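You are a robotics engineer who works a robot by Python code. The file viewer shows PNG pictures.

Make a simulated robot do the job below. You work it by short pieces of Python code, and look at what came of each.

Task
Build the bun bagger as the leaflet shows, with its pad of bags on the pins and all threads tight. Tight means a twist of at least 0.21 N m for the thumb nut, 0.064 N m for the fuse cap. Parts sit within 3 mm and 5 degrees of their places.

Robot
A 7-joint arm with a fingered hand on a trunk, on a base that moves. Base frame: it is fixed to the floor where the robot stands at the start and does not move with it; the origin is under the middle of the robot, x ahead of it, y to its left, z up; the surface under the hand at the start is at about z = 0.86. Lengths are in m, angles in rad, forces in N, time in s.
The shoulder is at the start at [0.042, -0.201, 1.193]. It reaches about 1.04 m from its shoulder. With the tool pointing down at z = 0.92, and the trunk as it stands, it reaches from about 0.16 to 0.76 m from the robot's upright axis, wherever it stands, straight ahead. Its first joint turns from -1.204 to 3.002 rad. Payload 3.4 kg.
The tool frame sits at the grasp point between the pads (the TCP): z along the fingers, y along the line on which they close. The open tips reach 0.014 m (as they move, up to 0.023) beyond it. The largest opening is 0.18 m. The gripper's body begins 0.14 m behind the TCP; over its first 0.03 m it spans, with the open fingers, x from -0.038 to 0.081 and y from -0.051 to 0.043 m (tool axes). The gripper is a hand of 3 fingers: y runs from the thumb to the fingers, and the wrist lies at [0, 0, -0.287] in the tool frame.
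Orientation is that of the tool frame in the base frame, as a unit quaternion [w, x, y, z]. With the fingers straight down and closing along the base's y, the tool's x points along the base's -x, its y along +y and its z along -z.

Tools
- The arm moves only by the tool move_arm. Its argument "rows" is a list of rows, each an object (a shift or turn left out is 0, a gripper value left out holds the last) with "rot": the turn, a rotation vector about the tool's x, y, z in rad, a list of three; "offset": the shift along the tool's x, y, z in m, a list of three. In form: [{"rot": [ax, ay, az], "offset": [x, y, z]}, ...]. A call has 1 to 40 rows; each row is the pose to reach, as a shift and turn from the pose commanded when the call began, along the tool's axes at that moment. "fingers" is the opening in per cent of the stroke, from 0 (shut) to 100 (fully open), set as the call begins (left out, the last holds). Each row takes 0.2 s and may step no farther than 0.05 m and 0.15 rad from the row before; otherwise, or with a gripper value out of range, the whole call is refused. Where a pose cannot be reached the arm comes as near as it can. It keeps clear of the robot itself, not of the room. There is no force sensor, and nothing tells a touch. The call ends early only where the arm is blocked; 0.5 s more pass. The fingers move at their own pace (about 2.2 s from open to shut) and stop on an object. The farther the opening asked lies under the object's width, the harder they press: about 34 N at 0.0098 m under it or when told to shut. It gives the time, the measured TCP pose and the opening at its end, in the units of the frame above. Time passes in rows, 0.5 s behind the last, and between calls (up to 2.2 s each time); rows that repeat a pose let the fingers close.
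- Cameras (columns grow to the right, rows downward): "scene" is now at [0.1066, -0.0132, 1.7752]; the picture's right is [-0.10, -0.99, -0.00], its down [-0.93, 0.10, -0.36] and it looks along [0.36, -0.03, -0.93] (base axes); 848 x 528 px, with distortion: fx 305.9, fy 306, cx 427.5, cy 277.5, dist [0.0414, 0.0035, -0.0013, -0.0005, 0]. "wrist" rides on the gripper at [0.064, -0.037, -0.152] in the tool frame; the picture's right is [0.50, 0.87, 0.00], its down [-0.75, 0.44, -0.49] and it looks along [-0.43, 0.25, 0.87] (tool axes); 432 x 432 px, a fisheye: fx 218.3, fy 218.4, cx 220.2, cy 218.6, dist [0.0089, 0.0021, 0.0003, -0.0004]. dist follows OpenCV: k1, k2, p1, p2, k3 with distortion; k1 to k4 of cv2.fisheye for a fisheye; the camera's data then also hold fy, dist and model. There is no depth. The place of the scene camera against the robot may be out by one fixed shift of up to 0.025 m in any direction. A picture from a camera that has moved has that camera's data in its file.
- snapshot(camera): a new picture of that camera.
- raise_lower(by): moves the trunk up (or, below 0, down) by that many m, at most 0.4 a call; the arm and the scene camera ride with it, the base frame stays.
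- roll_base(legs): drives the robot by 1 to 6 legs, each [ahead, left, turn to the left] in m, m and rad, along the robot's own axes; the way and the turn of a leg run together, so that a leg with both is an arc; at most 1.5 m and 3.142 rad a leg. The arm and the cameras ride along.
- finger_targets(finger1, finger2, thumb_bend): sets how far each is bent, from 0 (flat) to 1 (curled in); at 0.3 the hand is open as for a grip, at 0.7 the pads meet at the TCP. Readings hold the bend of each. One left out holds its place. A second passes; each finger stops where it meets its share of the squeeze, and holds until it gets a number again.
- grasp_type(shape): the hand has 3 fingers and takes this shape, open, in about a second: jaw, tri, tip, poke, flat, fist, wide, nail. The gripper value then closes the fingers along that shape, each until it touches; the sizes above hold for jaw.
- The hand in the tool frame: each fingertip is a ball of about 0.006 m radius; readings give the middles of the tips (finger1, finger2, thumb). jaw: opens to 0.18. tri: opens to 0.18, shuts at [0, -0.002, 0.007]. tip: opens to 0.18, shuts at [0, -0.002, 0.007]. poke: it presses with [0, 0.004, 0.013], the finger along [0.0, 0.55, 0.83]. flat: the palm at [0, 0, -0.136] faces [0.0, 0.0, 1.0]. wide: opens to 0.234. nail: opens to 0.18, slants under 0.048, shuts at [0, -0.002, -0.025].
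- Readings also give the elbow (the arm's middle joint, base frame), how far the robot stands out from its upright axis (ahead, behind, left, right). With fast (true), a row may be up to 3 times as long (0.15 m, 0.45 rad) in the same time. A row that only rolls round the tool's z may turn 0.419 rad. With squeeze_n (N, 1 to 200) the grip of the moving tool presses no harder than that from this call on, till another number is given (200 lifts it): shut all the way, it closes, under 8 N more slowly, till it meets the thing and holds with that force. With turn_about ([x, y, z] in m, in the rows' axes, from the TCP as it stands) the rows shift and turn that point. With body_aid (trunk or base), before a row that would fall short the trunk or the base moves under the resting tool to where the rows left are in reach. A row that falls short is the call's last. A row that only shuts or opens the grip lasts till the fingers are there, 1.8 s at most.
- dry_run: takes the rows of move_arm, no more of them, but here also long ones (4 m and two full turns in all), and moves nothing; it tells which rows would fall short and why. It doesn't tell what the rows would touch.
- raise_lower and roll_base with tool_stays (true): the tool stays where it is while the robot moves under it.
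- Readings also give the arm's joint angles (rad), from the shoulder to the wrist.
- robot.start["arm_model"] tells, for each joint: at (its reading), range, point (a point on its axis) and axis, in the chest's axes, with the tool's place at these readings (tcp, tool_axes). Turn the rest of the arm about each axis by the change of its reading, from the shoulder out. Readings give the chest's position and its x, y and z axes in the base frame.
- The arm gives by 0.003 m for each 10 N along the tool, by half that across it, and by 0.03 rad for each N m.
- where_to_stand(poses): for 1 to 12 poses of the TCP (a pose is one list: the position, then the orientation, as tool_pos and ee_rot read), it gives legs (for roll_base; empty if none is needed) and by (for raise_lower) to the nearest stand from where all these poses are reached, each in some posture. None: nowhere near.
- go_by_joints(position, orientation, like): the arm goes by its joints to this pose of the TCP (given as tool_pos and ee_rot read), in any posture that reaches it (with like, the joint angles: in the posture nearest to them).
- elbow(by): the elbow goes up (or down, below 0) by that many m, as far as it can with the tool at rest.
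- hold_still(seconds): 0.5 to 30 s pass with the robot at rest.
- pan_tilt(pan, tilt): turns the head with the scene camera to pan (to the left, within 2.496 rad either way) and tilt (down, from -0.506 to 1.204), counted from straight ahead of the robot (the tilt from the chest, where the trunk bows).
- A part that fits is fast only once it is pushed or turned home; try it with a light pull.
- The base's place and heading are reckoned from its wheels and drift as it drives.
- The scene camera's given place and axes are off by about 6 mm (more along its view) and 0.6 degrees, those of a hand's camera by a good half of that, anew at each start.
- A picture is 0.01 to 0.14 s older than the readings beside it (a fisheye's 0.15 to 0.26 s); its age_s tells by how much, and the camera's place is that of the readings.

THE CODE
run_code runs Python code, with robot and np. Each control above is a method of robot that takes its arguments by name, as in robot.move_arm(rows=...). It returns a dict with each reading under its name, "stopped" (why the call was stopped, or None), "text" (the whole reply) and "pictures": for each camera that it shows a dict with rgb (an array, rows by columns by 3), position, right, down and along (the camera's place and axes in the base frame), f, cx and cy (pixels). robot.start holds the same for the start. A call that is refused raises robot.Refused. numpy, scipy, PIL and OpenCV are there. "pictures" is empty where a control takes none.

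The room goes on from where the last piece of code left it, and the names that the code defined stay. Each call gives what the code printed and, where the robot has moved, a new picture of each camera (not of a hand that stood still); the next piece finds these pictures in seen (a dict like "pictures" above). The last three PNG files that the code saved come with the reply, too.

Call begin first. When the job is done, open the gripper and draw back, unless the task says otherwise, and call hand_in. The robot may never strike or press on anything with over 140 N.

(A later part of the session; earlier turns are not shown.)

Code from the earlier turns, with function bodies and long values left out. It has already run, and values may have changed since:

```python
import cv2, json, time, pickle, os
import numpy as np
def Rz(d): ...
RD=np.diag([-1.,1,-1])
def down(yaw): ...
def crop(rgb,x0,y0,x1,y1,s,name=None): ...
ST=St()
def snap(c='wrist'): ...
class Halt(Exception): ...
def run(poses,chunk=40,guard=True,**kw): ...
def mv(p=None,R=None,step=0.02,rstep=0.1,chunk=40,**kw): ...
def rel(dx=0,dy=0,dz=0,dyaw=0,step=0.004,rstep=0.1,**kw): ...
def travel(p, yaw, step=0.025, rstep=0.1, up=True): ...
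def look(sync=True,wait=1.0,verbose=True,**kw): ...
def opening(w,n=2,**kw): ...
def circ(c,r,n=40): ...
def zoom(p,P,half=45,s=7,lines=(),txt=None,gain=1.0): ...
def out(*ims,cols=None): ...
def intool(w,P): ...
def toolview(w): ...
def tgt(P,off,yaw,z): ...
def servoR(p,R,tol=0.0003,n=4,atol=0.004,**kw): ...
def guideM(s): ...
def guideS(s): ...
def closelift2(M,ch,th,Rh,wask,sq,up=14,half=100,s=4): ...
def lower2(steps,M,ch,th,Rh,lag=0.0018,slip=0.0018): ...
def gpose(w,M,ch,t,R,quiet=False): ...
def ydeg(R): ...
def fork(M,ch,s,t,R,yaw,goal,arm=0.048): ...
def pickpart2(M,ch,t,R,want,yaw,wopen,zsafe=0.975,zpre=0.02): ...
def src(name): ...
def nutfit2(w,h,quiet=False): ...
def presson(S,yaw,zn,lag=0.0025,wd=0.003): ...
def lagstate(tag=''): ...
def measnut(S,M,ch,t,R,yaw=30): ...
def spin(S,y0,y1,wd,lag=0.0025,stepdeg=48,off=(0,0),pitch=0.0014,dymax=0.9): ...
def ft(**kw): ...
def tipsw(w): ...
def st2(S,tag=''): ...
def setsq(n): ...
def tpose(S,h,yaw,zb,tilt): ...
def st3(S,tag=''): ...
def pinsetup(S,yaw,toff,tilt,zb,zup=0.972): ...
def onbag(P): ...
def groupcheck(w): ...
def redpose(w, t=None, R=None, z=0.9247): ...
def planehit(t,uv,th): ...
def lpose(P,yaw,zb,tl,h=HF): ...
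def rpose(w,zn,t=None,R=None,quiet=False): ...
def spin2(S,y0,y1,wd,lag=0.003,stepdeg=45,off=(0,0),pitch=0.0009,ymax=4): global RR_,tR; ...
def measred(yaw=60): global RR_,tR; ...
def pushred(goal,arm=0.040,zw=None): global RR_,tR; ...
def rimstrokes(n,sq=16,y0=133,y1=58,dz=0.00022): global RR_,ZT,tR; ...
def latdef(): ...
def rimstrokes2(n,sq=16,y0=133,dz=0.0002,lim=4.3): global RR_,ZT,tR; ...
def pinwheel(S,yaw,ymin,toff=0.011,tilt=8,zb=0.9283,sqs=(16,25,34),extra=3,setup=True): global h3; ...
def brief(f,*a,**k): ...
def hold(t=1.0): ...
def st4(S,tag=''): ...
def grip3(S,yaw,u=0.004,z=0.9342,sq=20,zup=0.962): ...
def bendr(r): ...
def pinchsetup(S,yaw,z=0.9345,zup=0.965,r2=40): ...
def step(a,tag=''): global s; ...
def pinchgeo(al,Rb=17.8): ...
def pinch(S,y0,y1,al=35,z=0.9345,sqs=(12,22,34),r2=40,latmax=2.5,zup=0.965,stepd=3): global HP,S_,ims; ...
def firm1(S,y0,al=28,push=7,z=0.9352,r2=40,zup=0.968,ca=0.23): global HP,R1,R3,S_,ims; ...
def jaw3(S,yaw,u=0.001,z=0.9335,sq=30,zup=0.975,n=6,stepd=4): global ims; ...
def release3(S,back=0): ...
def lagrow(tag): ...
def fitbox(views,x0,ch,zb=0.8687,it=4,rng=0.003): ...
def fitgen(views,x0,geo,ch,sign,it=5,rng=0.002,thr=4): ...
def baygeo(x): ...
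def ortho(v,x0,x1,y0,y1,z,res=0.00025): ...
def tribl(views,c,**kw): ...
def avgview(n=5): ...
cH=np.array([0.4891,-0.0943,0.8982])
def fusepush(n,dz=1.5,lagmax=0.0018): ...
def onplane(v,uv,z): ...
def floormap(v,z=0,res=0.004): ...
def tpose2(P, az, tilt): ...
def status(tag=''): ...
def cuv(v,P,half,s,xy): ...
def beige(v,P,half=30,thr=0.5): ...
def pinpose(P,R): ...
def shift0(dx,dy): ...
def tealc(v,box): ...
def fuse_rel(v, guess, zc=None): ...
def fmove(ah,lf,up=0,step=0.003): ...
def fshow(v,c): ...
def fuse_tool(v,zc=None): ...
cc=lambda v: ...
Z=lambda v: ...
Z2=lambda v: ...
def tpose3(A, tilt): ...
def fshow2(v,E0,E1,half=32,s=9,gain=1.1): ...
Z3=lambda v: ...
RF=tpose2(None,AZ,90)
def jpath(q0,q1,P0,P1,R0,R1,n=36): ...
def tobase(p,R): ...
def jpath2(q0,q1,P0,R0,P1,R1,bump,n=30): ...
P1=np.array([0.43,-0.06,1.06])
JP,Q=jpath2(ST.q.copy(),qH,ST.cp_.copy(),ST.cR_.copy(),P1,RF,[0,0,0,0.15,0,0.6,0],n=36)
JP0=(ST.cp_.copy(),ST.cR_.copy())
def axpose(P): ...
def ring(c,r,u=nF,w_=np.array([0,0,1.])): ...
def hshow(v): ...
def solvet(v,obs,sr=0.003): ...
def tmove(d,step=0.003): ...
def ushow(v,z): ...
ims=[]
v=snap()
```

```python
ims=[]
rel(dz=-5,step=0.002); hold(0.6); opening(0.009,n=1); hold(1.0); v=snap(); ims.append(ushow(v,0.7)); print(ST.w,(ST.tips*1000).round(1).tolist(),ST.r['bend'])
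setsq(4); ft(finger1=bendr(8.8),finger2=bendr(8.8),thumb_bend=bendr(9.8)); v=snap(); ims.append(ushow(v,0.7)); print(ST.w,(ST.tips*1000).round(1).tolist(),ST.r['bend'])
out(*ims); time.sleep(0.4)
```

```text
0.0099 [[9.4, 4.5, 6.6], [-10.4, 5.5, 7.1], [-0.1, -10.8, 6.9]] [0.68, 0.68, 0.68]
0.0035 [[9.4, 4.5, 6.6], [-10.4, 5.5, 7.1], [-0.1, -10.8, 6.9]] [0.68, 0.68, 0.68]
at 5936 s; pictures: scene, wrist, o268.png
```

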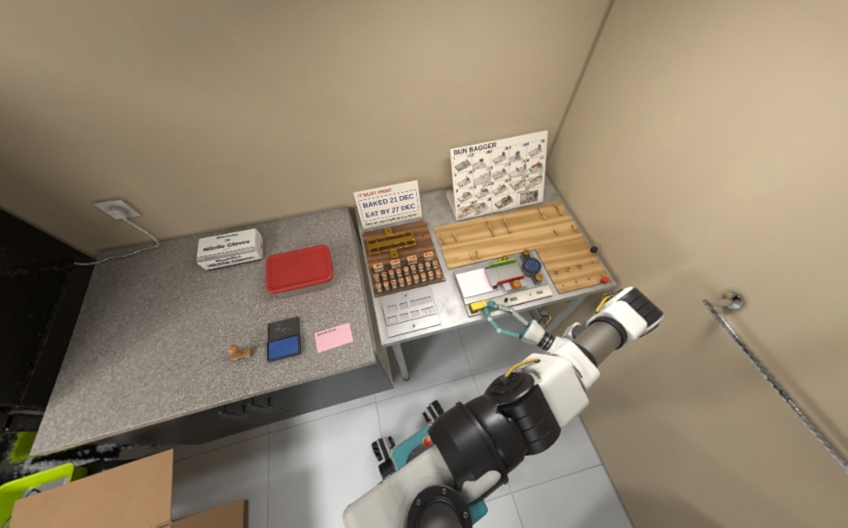

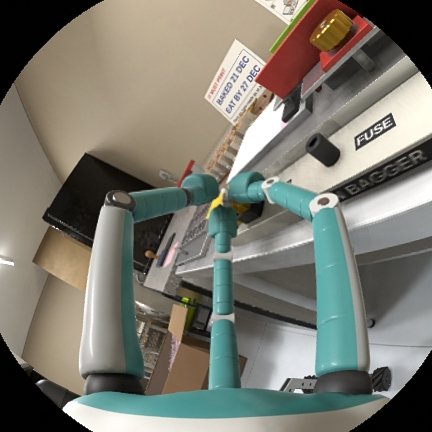

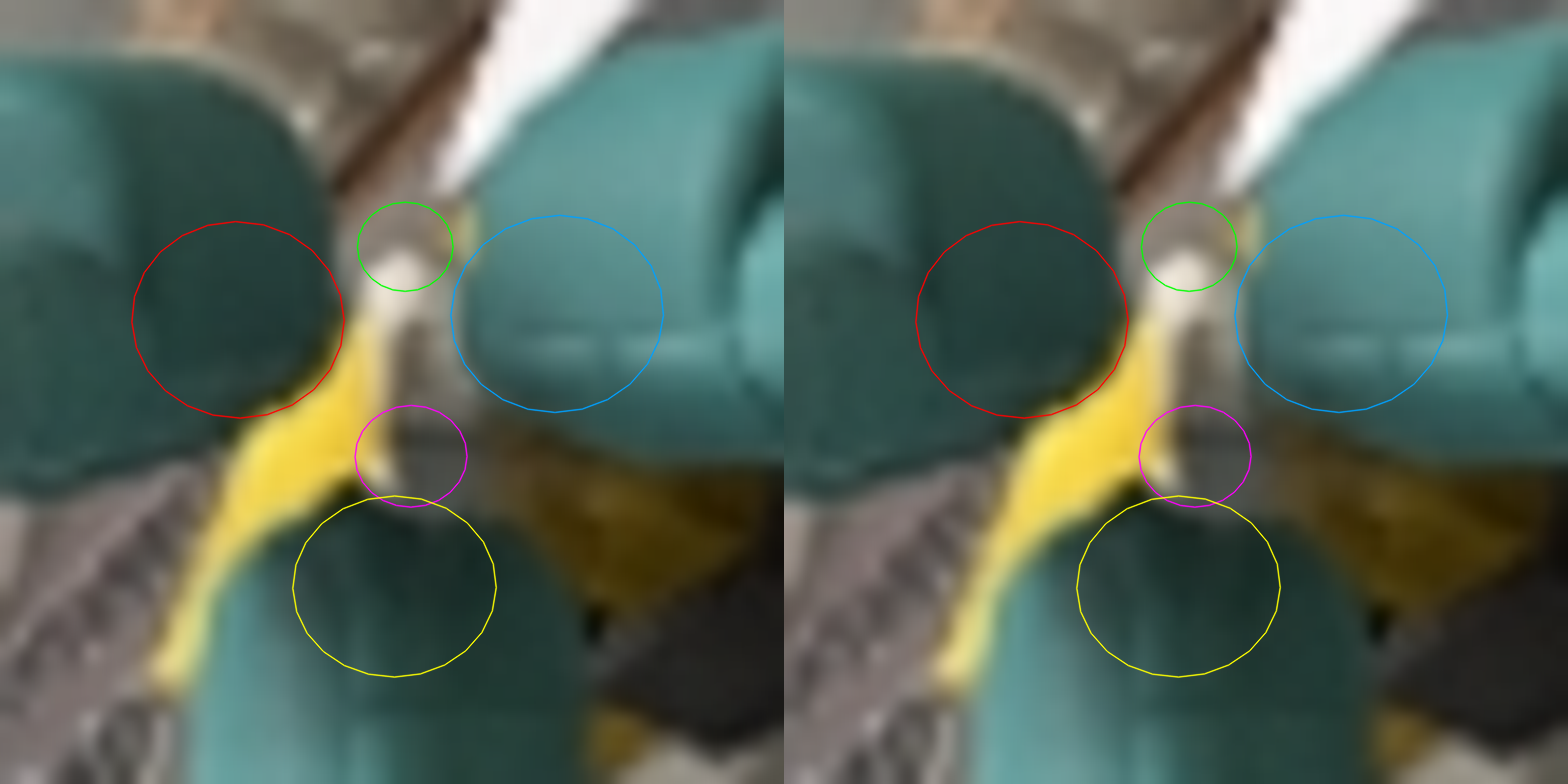

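```python
ims=[]
ft(finger1=bendr(7.3),finger2=bendr(7.3)); v=snap(); ims.append(ushow(v,0.7)); print((ST.tips*1000).round(1).tolist(),ST.r['bend'])
ft(thumb_bend=bendr(7.8)); v=snap(); ims.append(ushow(v,0.7)); print((ST.tips*1000).round(1).tolist(),ST.r['bend'])
out(*ims); time.sleep(0.4)
```

```text
[[8.5, 3.6, 7.0], [-8.3, 4.6, 6.8], [-0.1, -10.8, 6.9]] [0.69, 0.69, 0.68]
[[6.7, 5.1, 7.4], [-8.3, 4.6, 6.8], [-0.1, -8.4, 6.6]] [0.69, 0.69, 0.69]
at 5939 s; pictures: scene, wrist, o269.png
```

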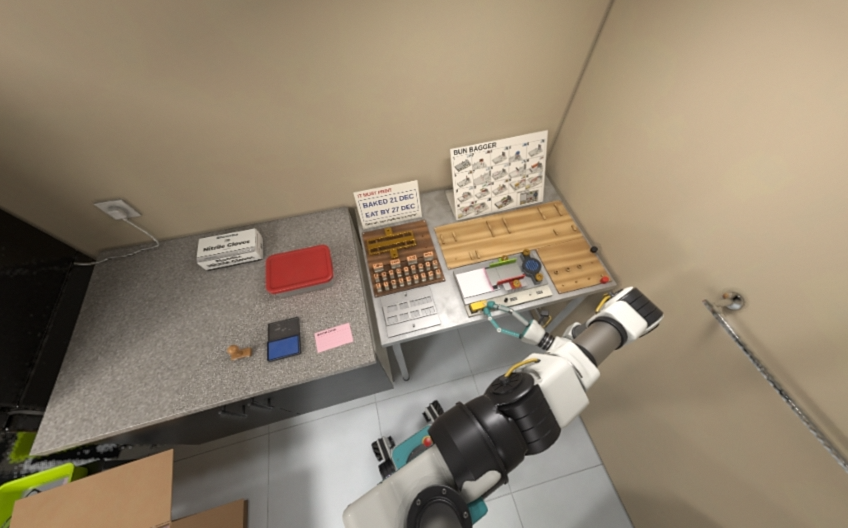

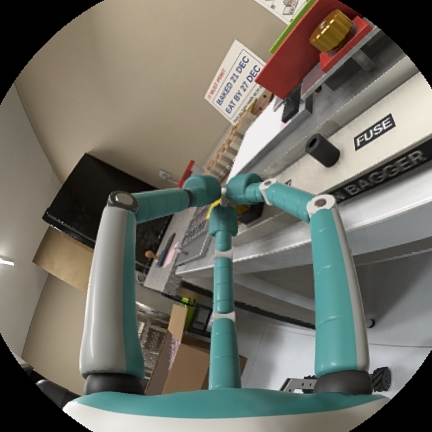

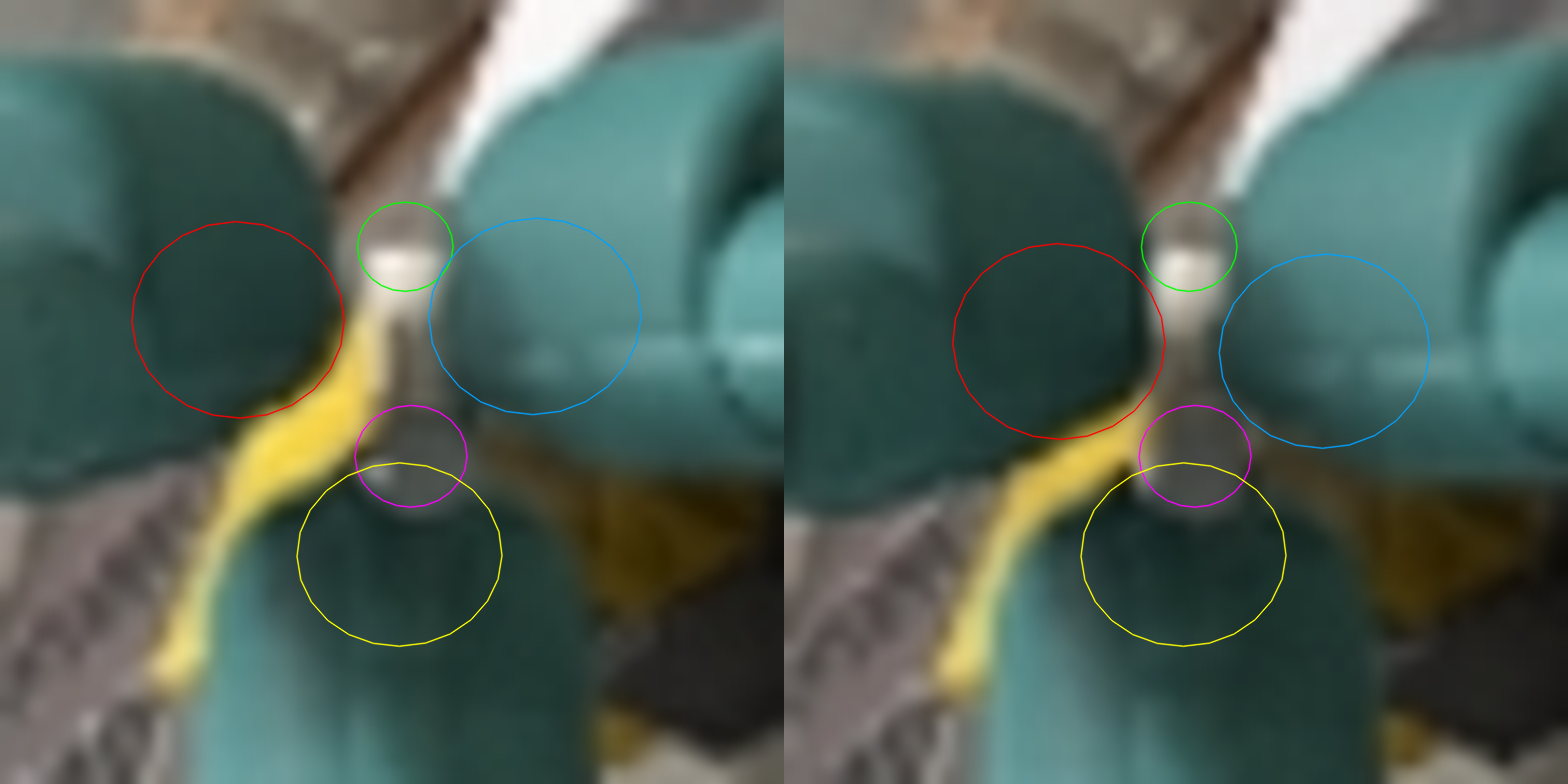

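```python
ims=[]
ft(thumb_bend=bendr(6.3)); v=snap(); ims.append(ushow(v,0.7)); print((ST.tips*1000).round(1).tolist(),ST.r['bend'])
rel(dz=5,step=0.0015); hold(1.0); v=snap(); ims.append(ushow(v,0.7)); print((ST.tips*1000).round(1).tolist(),ST.r['bend'])
out(*ims); time.sleep(0.4)
```

```text
[[8.0, 5.4, 6.4], [-7.5, 5.0, 7.1], [-0.1, -6.2, 7.7]] [0.69, 0.69, 0.7]
[[8.0, 5.4, 6.4], [-7.5, 5.0, 7.1], [0.5, -6.0, 7.3]] [0.69, 0.69, 0.7]
at 5942 s; pictures: scene, wrist, o270.png
```

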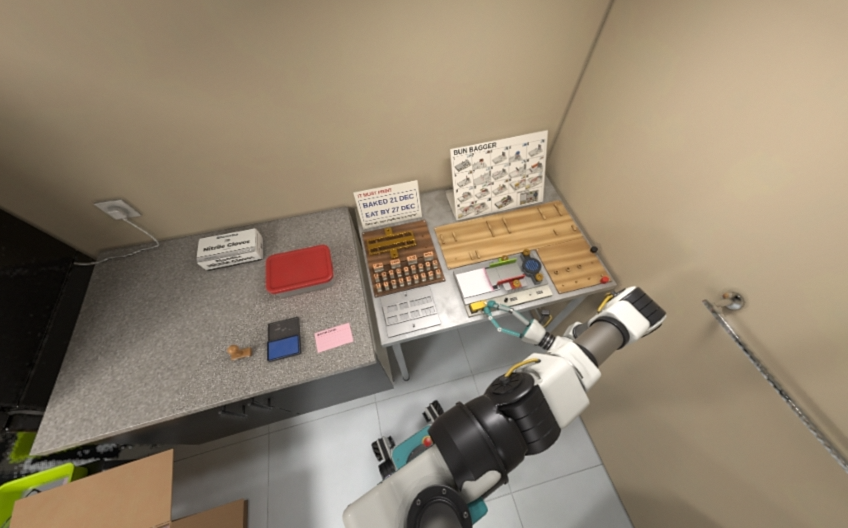

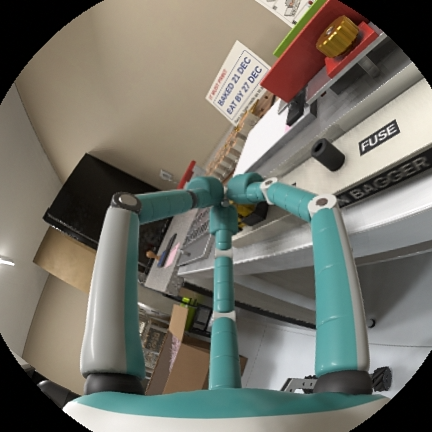

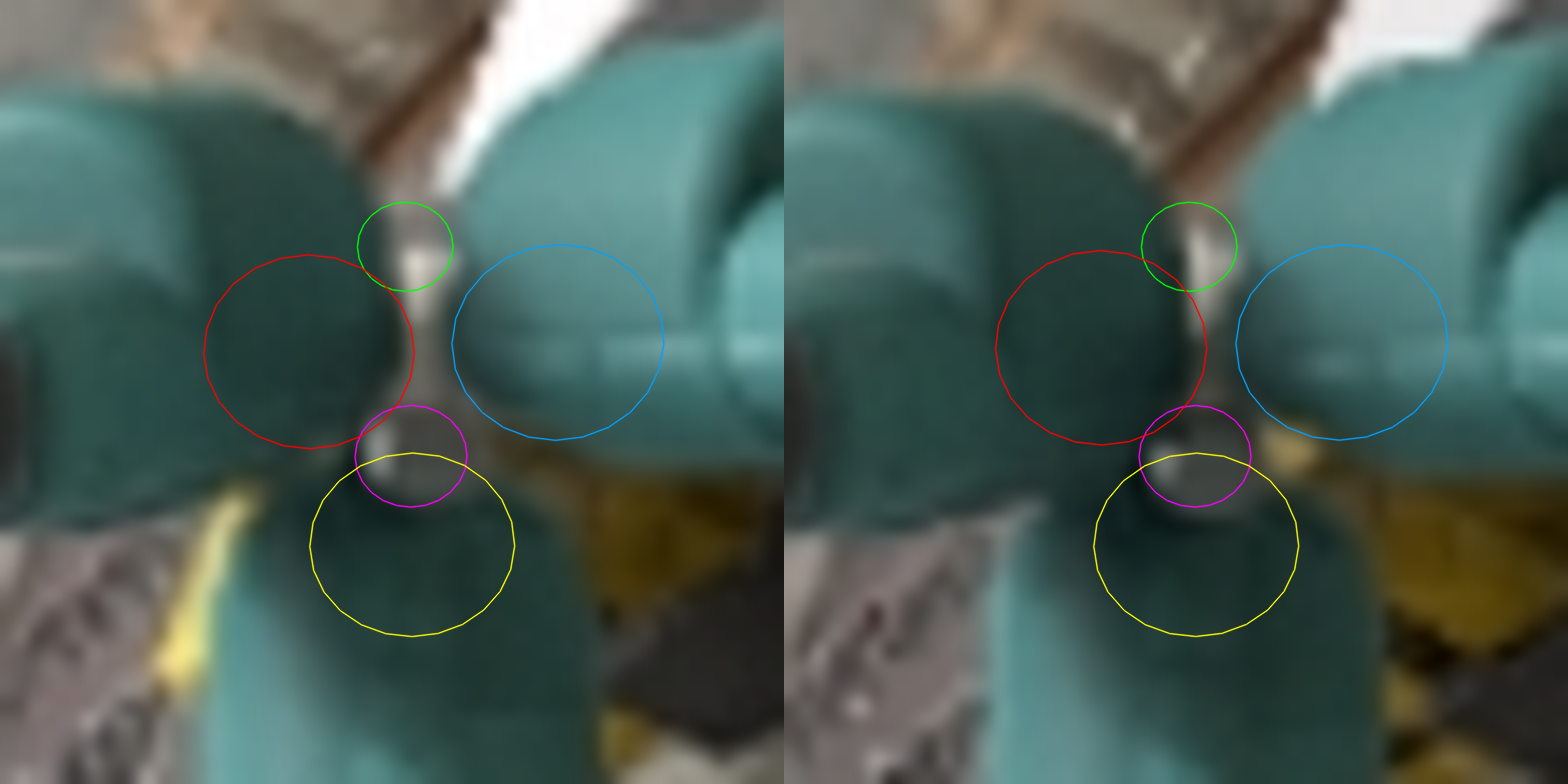

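```python
Z4=lambda v:crop(np.clip(np.asarray(v['rgb'])*1.5,0,255),204,172,246,214,10)
ims=[Z4(v)]; hold(6); v=snap(); ims.append(Z4(v)); print((ST.tips*1000).round(1).tolist())
out(*ims); time.sleep(0.4)
```

```text
[[8.0, 5.4, 6.4], [-7.5, 5.0, 7.1], [0.5, -6.0, 7.3]]
at 5948 s; pictures: scene, wrist, o271.png
```

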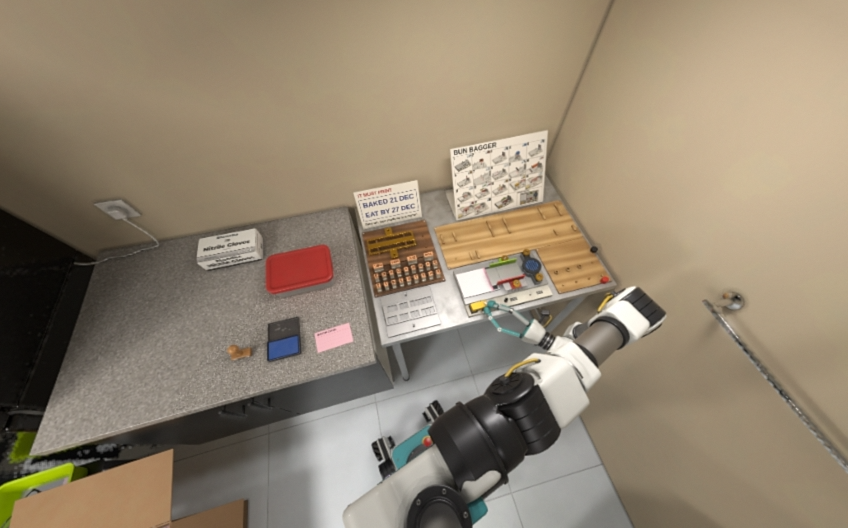

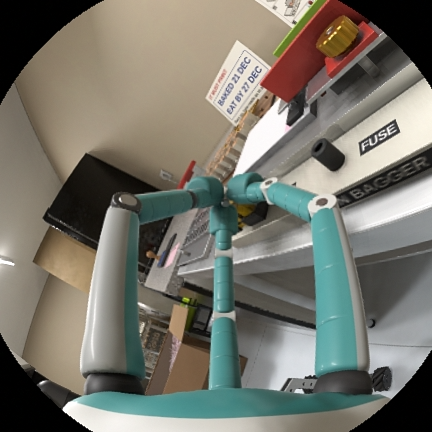

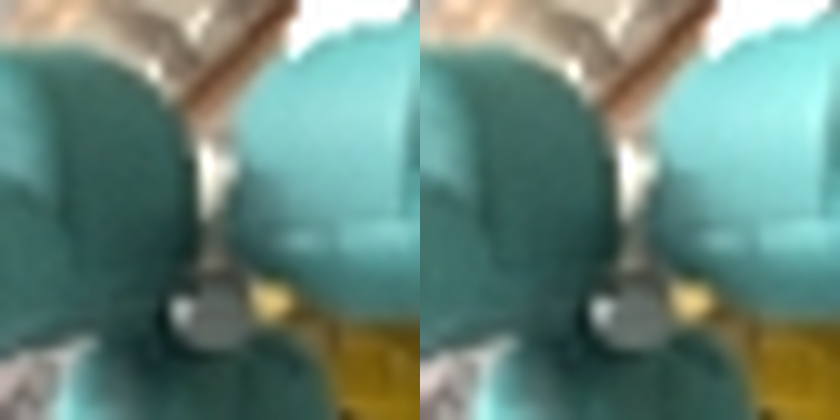

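```python
ims=[]
mv(ST.cp_+[0,0,0.03],RF,step=0.006); mv(P1,RF,step=0.012); status()
RP=JP[-2::-1]+[JP0]
for k in range(0,36,12):
    run(RP[k:k+12]); status(k); ims.append(Z4(snap()))
    if np.linalg.norm(ST.p-ST.cp_)>0.008: raise Halt('off the path')
ST.yaw=-60; hF=np.array([0.0012,0.0015])
travel(tgt(cH,hF,-100,0.99),-100,step=0.012,rstep=0.08,up=False); mv(tgt(cH,hF,-100,0.945),step=0.008); status(); w=look(); ims.append(Z4(w)); print((ST.tips*1000).round(1).tolist())
out(*ims,cols=4); time.sleep(0.4)
```

```text
tcp [ 0.429 -0.06   1.059] el [ 0.15 -0.22  1.42] wr [ 0.2  -0.24  1.06] q [ 0.57  1.84 -1.94  1.69 -2.09 -1.44  0.21] wall 0.207 xmax 0.36 chest 1.360
0 tcp [ 0.624 -0.163  1.065] el [ 0.15 -0.22  1.42] wr [ 0.35 -0.1   1.16] q [ 0.76  1.87 -1.74  2.02 -0.78 -0.87  0.05] wall 0.252 xmax 0.51 chest 1.360
12 tcp [ 0.611 -0.171  1.066] el [ 0.13 -0.22  1.43] wr [ 0.43 -0.08  1.28] q [ 0.8   1.92 -1.38  2.25  0.48 -0.88  0.06] wall 0.252 xmax 0.57 chest 1.357
24 tcp [ 0.44  -0.099  1.06 ] el [ 0.11 -0.22  1.45] wr [ 0.43 -0.1   1.35] q [ 0.93  1.99 -1.14  2.32  1.64 -1.29  0.14] wall 0.255 xmax 0.50 chest 1.362
 tcp [ 0.488 -0.093  0.944] el [ 0.18 -0.22  1.4 ] wr [ 0.48 -0.09  1.24] q [ 0.78  1.76 -1.25  2.15  1.42 -1.11  0.9 ] wall 0.257 xmax 0.55 chest 1.362
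vis [488.27 -91.28 944.21] yaw -100.06 tilt [1.1 2.4] n 10 | vis-cmd [ 0.44  1.58 -0.79] vis-cam [ 0.5 -1.1  0.1] w 0.0
[[8.0, 5.4, 6.4], [-7.5, 5.0, 7.1], [0.5, -6.0, 7.3]]
at 5967 s; pictures: scene, wrist, o272.png
```

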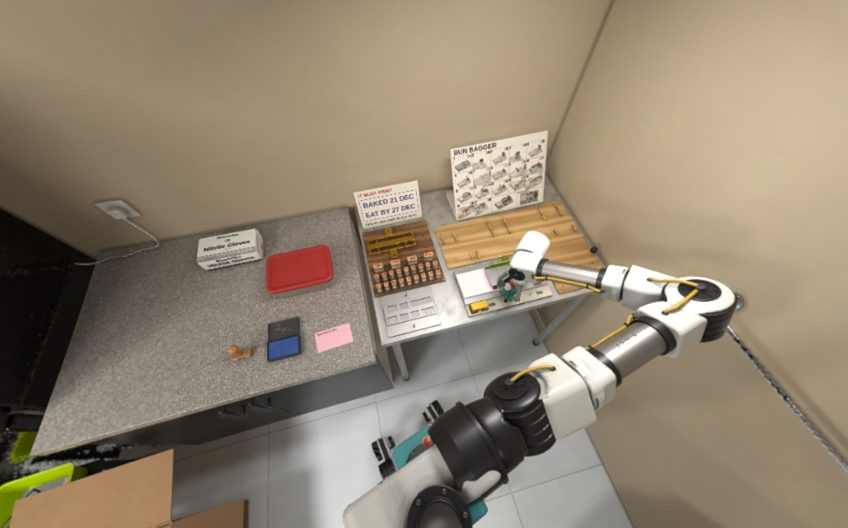

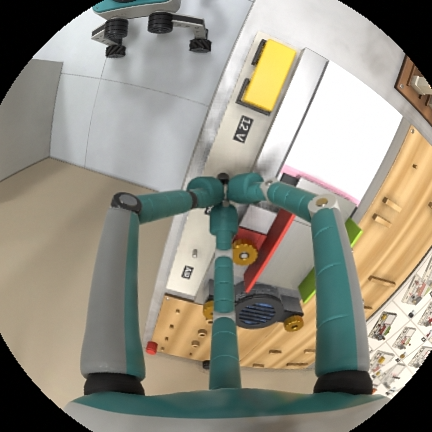

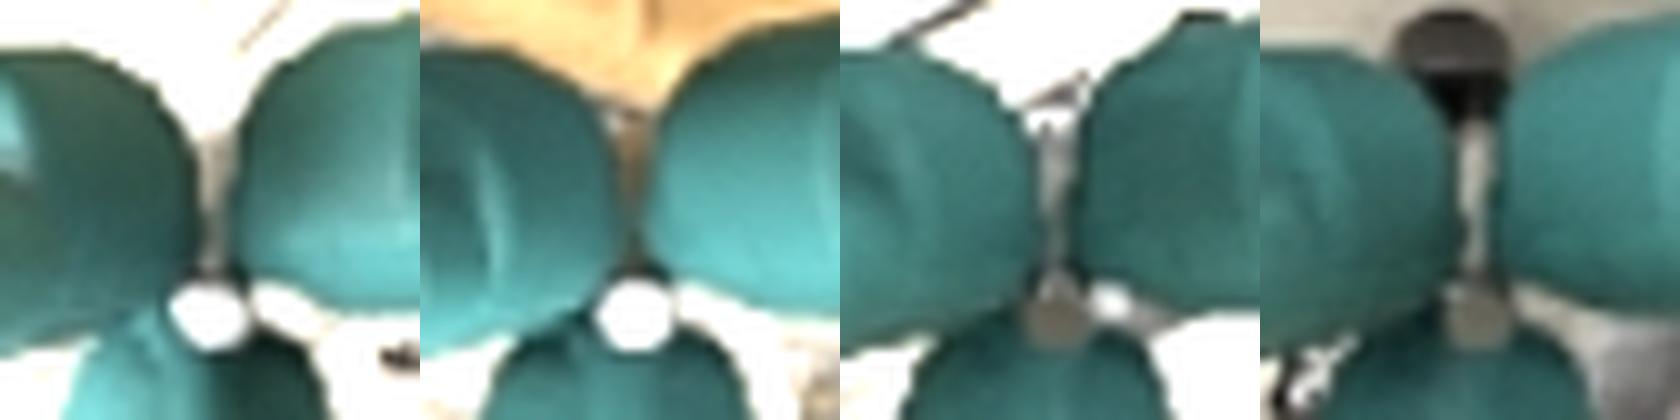

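```python
wa=avgview(5); t=toolview(wa)
top=onplane(t,[204+21.8-.5,172+31.6-.5],-0.0007); print('top',top*1000)
e_=onplane(t,[204+21.4-.5,172+12.2-.5],-0.0322); bot=e_+0.0029*np.array([0.866,0.5,0]); print('bottom',bot*1000)
Ht=RD@intool(wa,cH); print('hole',Ht*1000)
L=[circ(top,0.0031),circ(bot,0.0031),circ(Ht,0.0068),circ(Ht-[0,0,0.016],0.0068)]
out(zoom(t,[0,0,-0.025],half=26,s=15,gain=1.8),zoom(t,[0,0,-0.025],half=26,s=15,gain=1.8,lines=L)); time.sleep(0.4)
```

```text
top [ 1.3618  2.2923 -0.7   ]
bottom [  0.0162   1.6856 -32.2   ]
hole [  2.9196   1.2733 -45.9392]
at 5968 s; pictures: scene, wrist, o273.png
```

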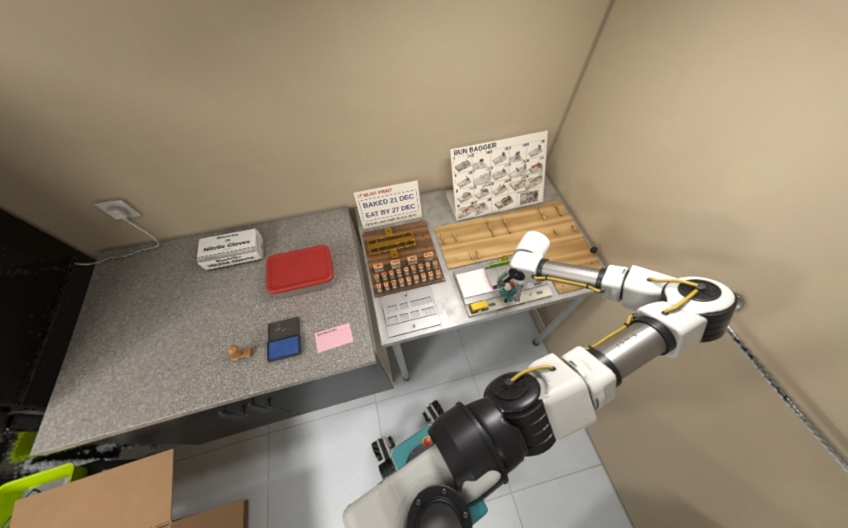

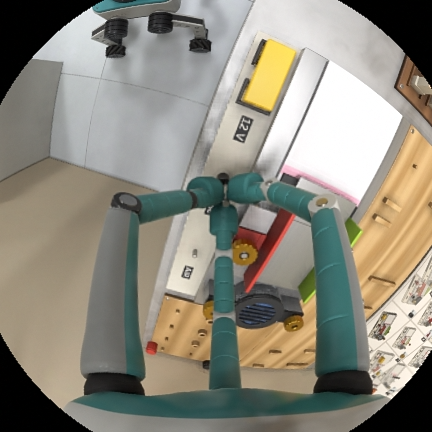

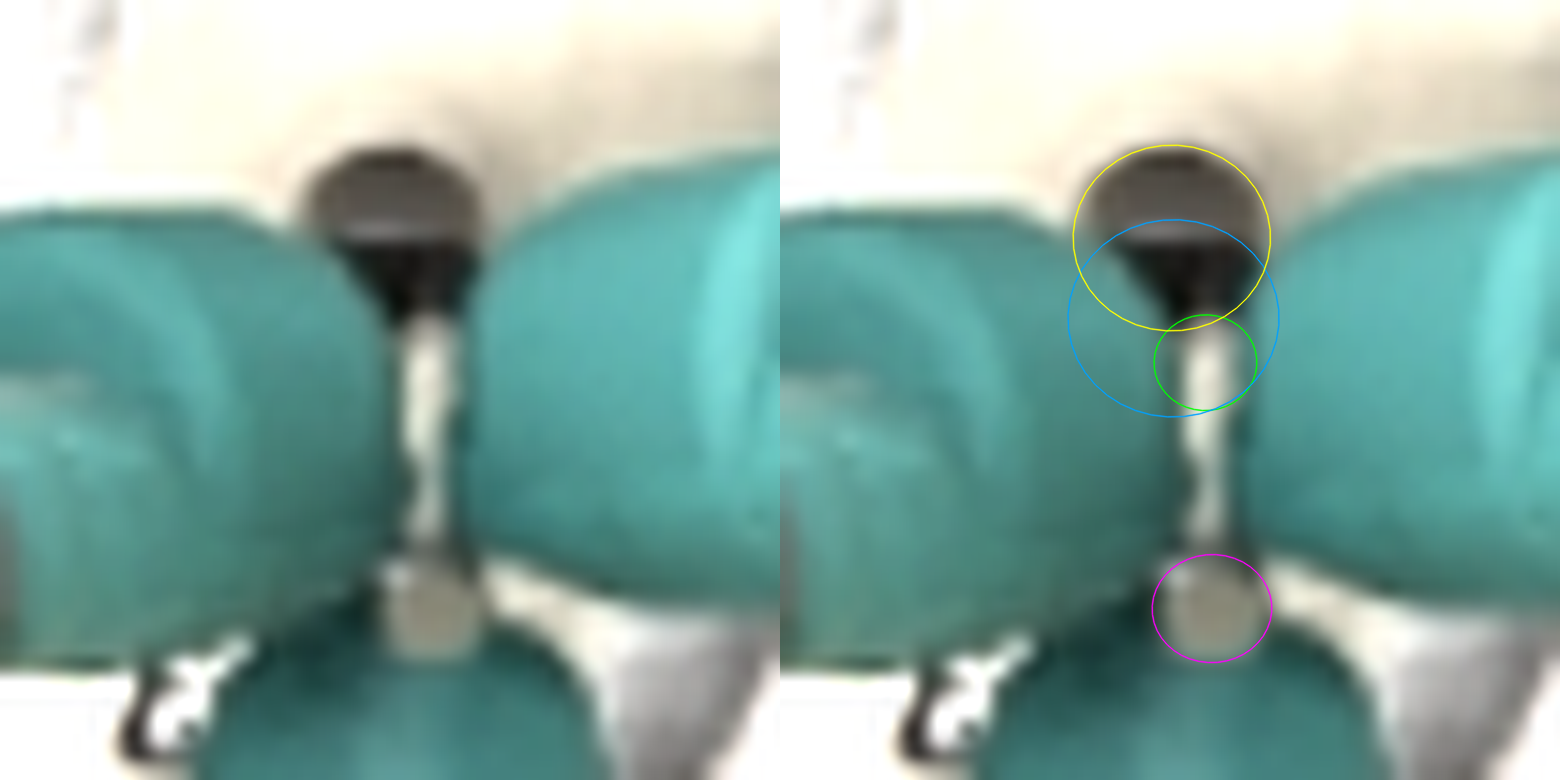

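```python
hF=np.array([0.0000,0.0022]); ims=[]
mv(tgt(cH,hF,-100,0.936),step=0.004); w=servoR(tgt(cH,hF,-100,0.9328),down(-100),tol=0.0003,n=5,atol=0.03); ref4=np.asarray(w['rgb'],np.float32)[196:212,216:236].mean(2)
def topshift(v):
    im=np.asarray(v['rgb'],np.float32)[190:218,210:242].mean(2); s=cv2.matchTemplate(cv2.resize(im,None,fx=4,fy=4,interpolation=cv2.INTER_CUBIC),cv2.resize(ref4,None,fx=4,fy=4,interpolation=cv2.INTER_CUBIC),cv2.TM_CCOEFF_NORMED); i,j=np.unravel_index(s.argmax(),s.shape); return np.array([j/4-6,i/4-6]),s.max()
def feed(n,dz=1.2,g=0.5):
    global w
    for k in range(n):
        e=(RD@intool(w,cH))[:2]-hF; d=Rz(-100)@np.r_[e,0]*1000*g
        rel(dx=d[0],dy=d[1],dz=-dz,step=0.001); w=look(sync=False,verbose=False,wait=0.7); L=w['tp'][2]-ST.cp_[2]; ts,sc=topshift(w)
        print('z %.1f lag %.1f'%(w['tp'][2]*1000,L*1000),'hole in tool',(RD@intool(w,cH)*1000).round(1),'top shift',ts,round(sc,2),w['nl'],(ST.tips[:,:2]*1000).round(1).tolist()); ims.append(Z4(w))
        if L>0.0016 or np.abs(ts).max()>0.8 or sc<0.7: print('stop'); break
feed(5); out(*ims,cols=3); time.sleep(0.4)
```

```text
servo 5 err [ 0.25  0.17 -0.06] ang [-3.1  1.1  2.1] n 9
z 932.0 lag 0.3 hole in tool [  0.7   1.6 -33.8] top shift [0. 0.] 1.0 9 [[8.0, 5.4], [-7.5, 5.0], [0.5, -6.0]]
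z 929.9 lag -0.6 hole in tool [  0.7   2.7 -31.7] top shift [0. 0.] 1.0 9 [[8.0, 5.4], [-7.5, 5.0], [0.5, -6.0]]
z 929.5 lag 0.3 hole in tool [  0.2   2.2 -31.3] top shift [0. 0.] 0.94 9 [[8.0, 5.4], [-7.5, 5.0], [0.5, -6.0]]
z 928.0 lag -0.1 hole in tool [  0.2   2.1 -29.8] top shift [-0.5  0. ] 0.82 8 [[6.8, 4.8], [-8.1, 5.4], [0.3, -6.9]]
z 927.5 lag 0.6 hole in tool [ -0.5   2.7 -29.3] top shift [-0.5  0. ] 0.75 10 [[6.8, 4.8], [-8.1, 5.4], [0.3, -6.9]]
at 5984 s; pictures: scene, wrist, o274.png
```

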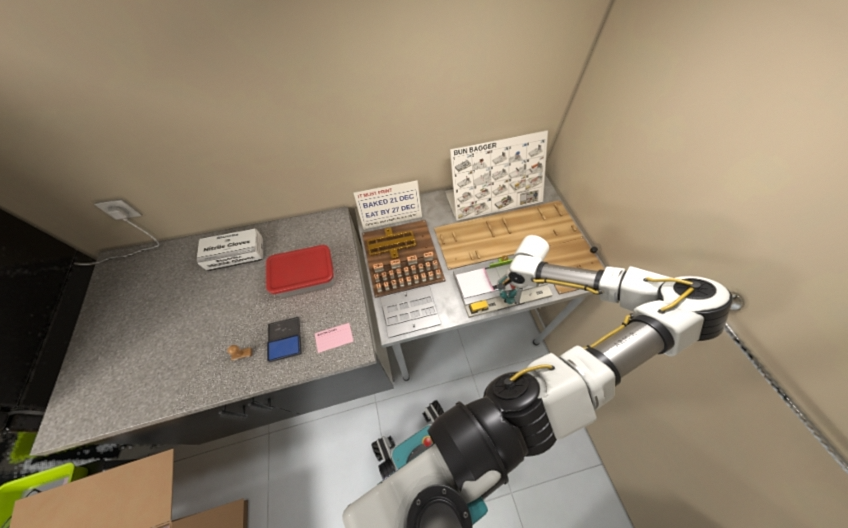

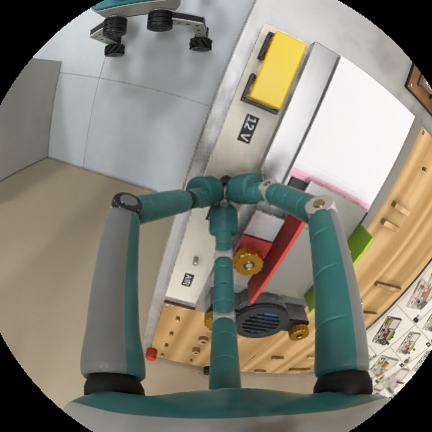

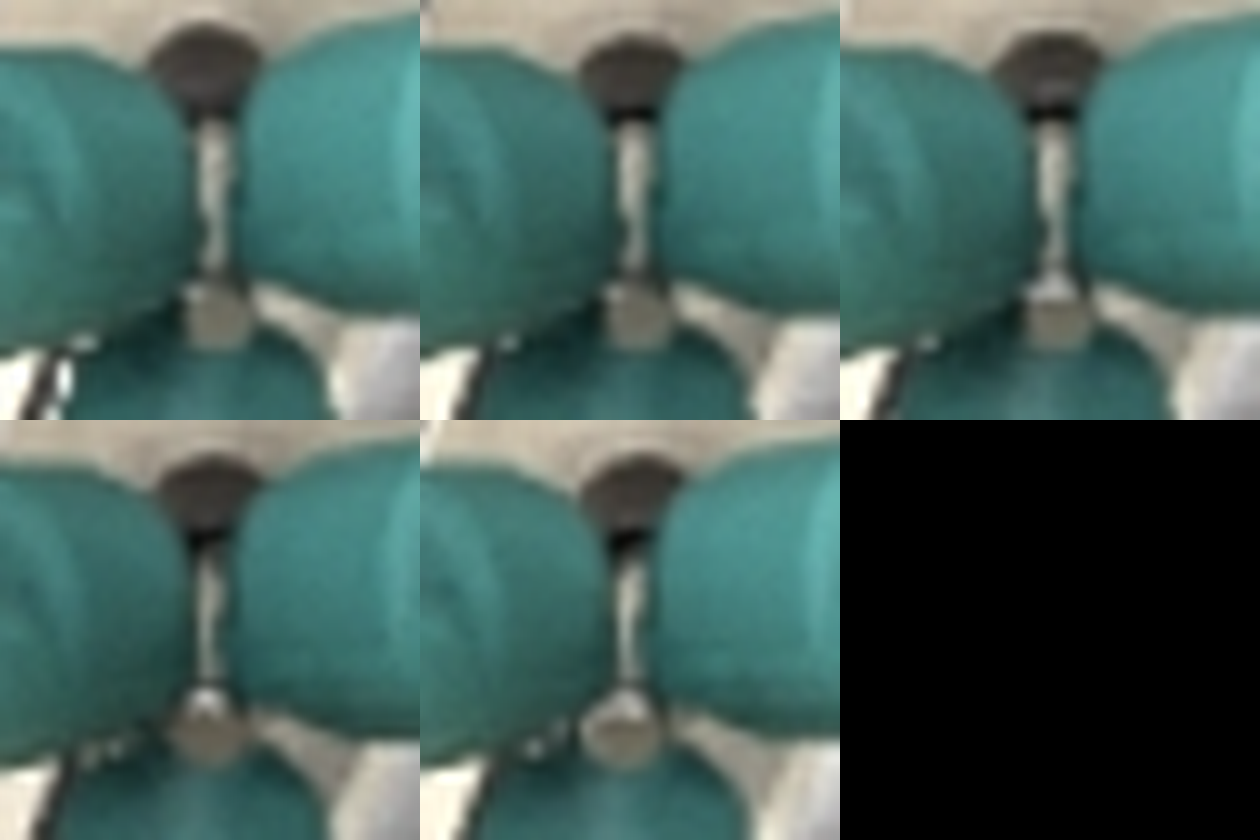

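```python
Z5=lambda v:crop(np.clip(np.asarray(v['rgb'])*1.9,0,255),208,170,242,212,18)
wa=avgview(6); a=Z5(wa)
rel(dz=7,step=0.002); w=look(sync=True); wb=avgview(6); print((ST.tips[:,:2]*1000).round(1).tolist(),RD@intool(wb,cH)*1000)
out(a,Z5(wb)); time.sleep(0.4)
```

```text
vis [486.31 -93.72 933.6 ] yaw -100.14 tilt [0.5 1.1] n 9 | vis-cmd [-0.21  1.18 -0.26] vis-cam [ 0.1 -0.9 -0. ] w 0.0
[[6.8, 4.8], [-8.1, 5.4], [0.3, -6.9]] [  0.1559   2.8755 -35.4091]
at 5987 s; pictures: scene, wrist, o275.png
```

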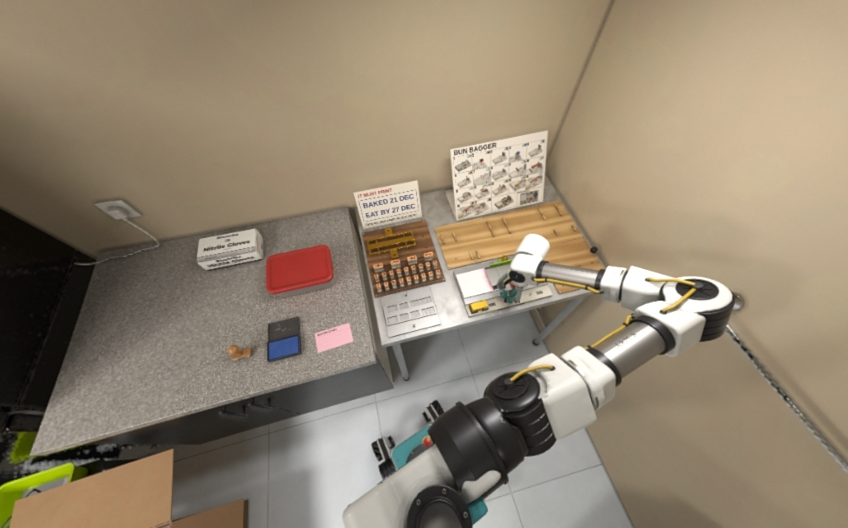

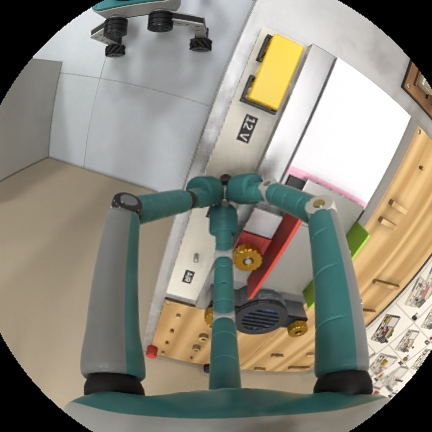

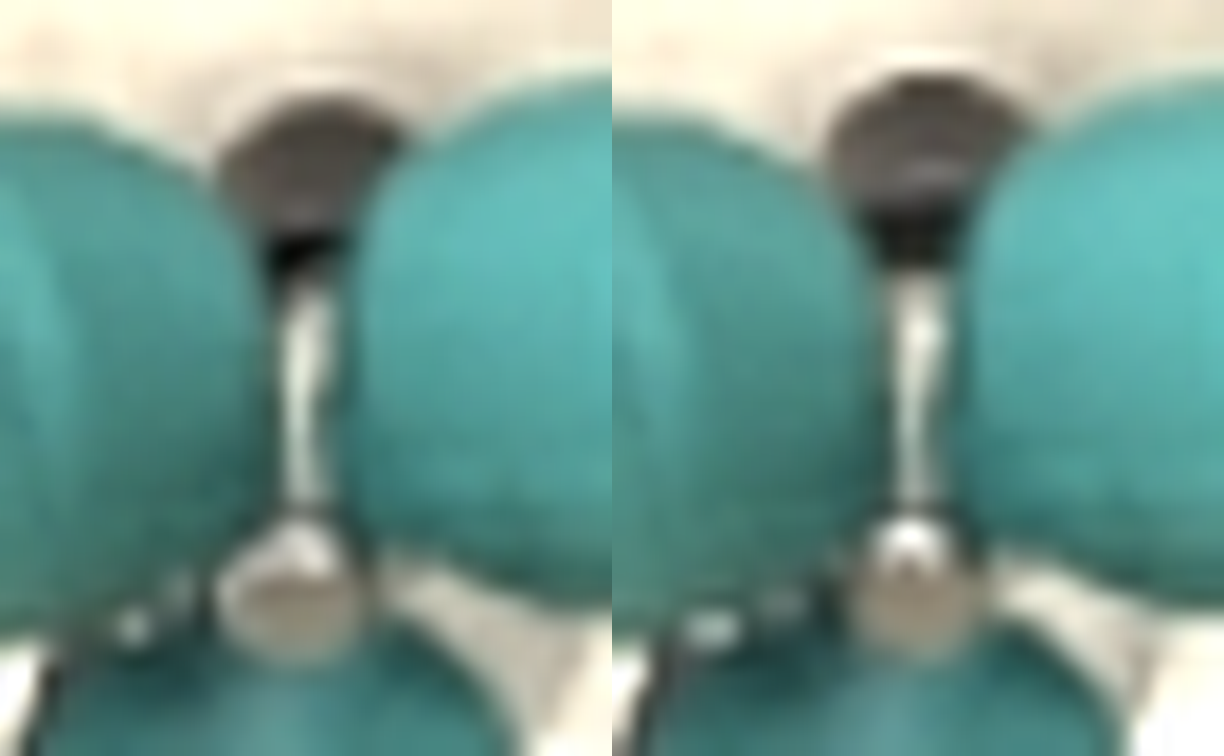

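```python
t=toolview(wb)
for z in (-0.030,-0.031,-0.0322):
    e_=onplane(t,[208+308/18-.5,170+268/18-.5],z); print(z,(e_+0.0029*np.array([0.866,0.5,0]))*1000,onplane(t,[208+303/18-.5,170+598/18-.5],z+0.0315)*1000)
hF=(onplane(t,[208+308/18-.5,170+268/18-.5],-0.0308)+0.0029*np.array([0.866,0.5,0]))[:2]; print(hF)
w=servoR(tgt(cH,hF,-100,0.9318),down(-100),tol=0.0003,n=4,atol=0.03); ref4=np.asarray(w['rgb'],np.float32)[196:212,216:236].mean(2); ims=[Z4(w)]
feed(3,dz=1.0,g=0.4); out(*ims,cols=4); time.sleep(0.4)
```

```text
-0.03 [  0.0258   1.351  -30.    ] [0.5795 0.922  1.5   ]
-0.031 [  0.3406   1.5547 -31.    ] [0.9802 1.1749 0.5   ]
-0.0322 [  0.7183   1.7991 -32.2   ] [ 1.461   1.4783 -0.7   ]
[0.0003 0.0015]
servo 3 err [ 0.1  -0.17 -0.66] ang [-1.5  0.5  2.5] n 9
z 931.7 lag 0.3 hole in tool [  0.4   1.6 -33.5] top shift [0. 0.] 0.99 9 [[6.8, 4.8], [-8.1, 5.4], [0.3, -6.9]]
z 930.5 lag 0.0 hole in tool [ -0.1   2.1 -32.3] top shift [0. 0.] 0.95 9 [[6.8, 4.8], [-8.1, 5.4], [0.3, -6.9]]
z 929.9 lag 0.4 hole in tool [ -0.6   1.7 -31.7] top shift [0. 0.] 0.96 9 [[6.8, 4.8], [-8.1, 5.4], [0.3, -6.9]]
at 5997 s; pictures: scene, wrist, o276.png
```

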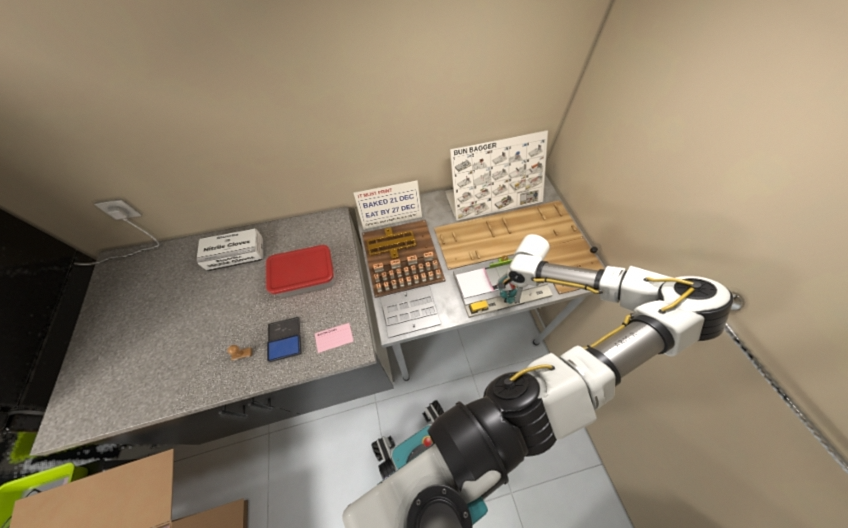

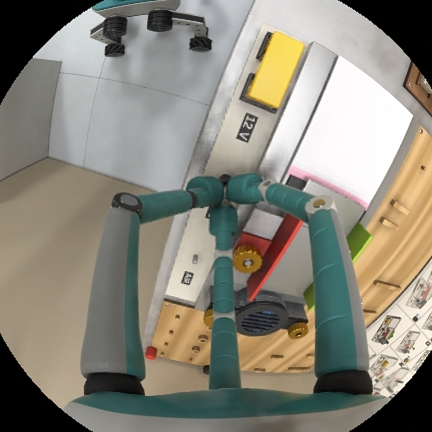

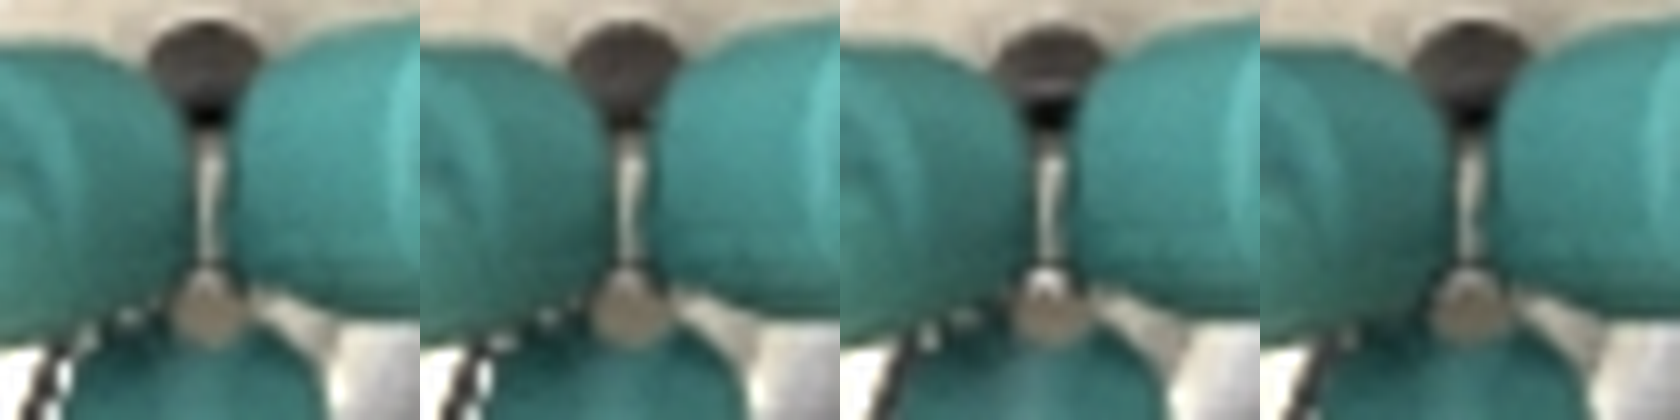

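```python
ims=[]; feed(4,dz=0.8,g=0.6); out(*ims,cols=4); time.sleep(0.4)
```

```text
z 928.8 lag 0.1 hole in tool [  0.5   1.4 -30.6] top shift [0. 0.] 0.95 9 [[6.8, 4.8], [-8.1, 5.4], [0.3, -6.9]]
z 928.6 lag 0.7 hole in tool [ -0.2   1.2 -30.4] top shift [0.25 0.  ] 0.72 9 [[6.8, 4.8], [-8.1, 5.4], [-0.1, -5.5]]
z 927.0 lag -0.1 hole in tool [  0.3   1.6 -28.8] top shift [0.25 0.  ] 0.66 10 [[6.8, 4.8], [-8.1, 5.4], [-0.1, -5.5]]
stop
at 6000 s; pictures: scene, wrist, o277.png
```

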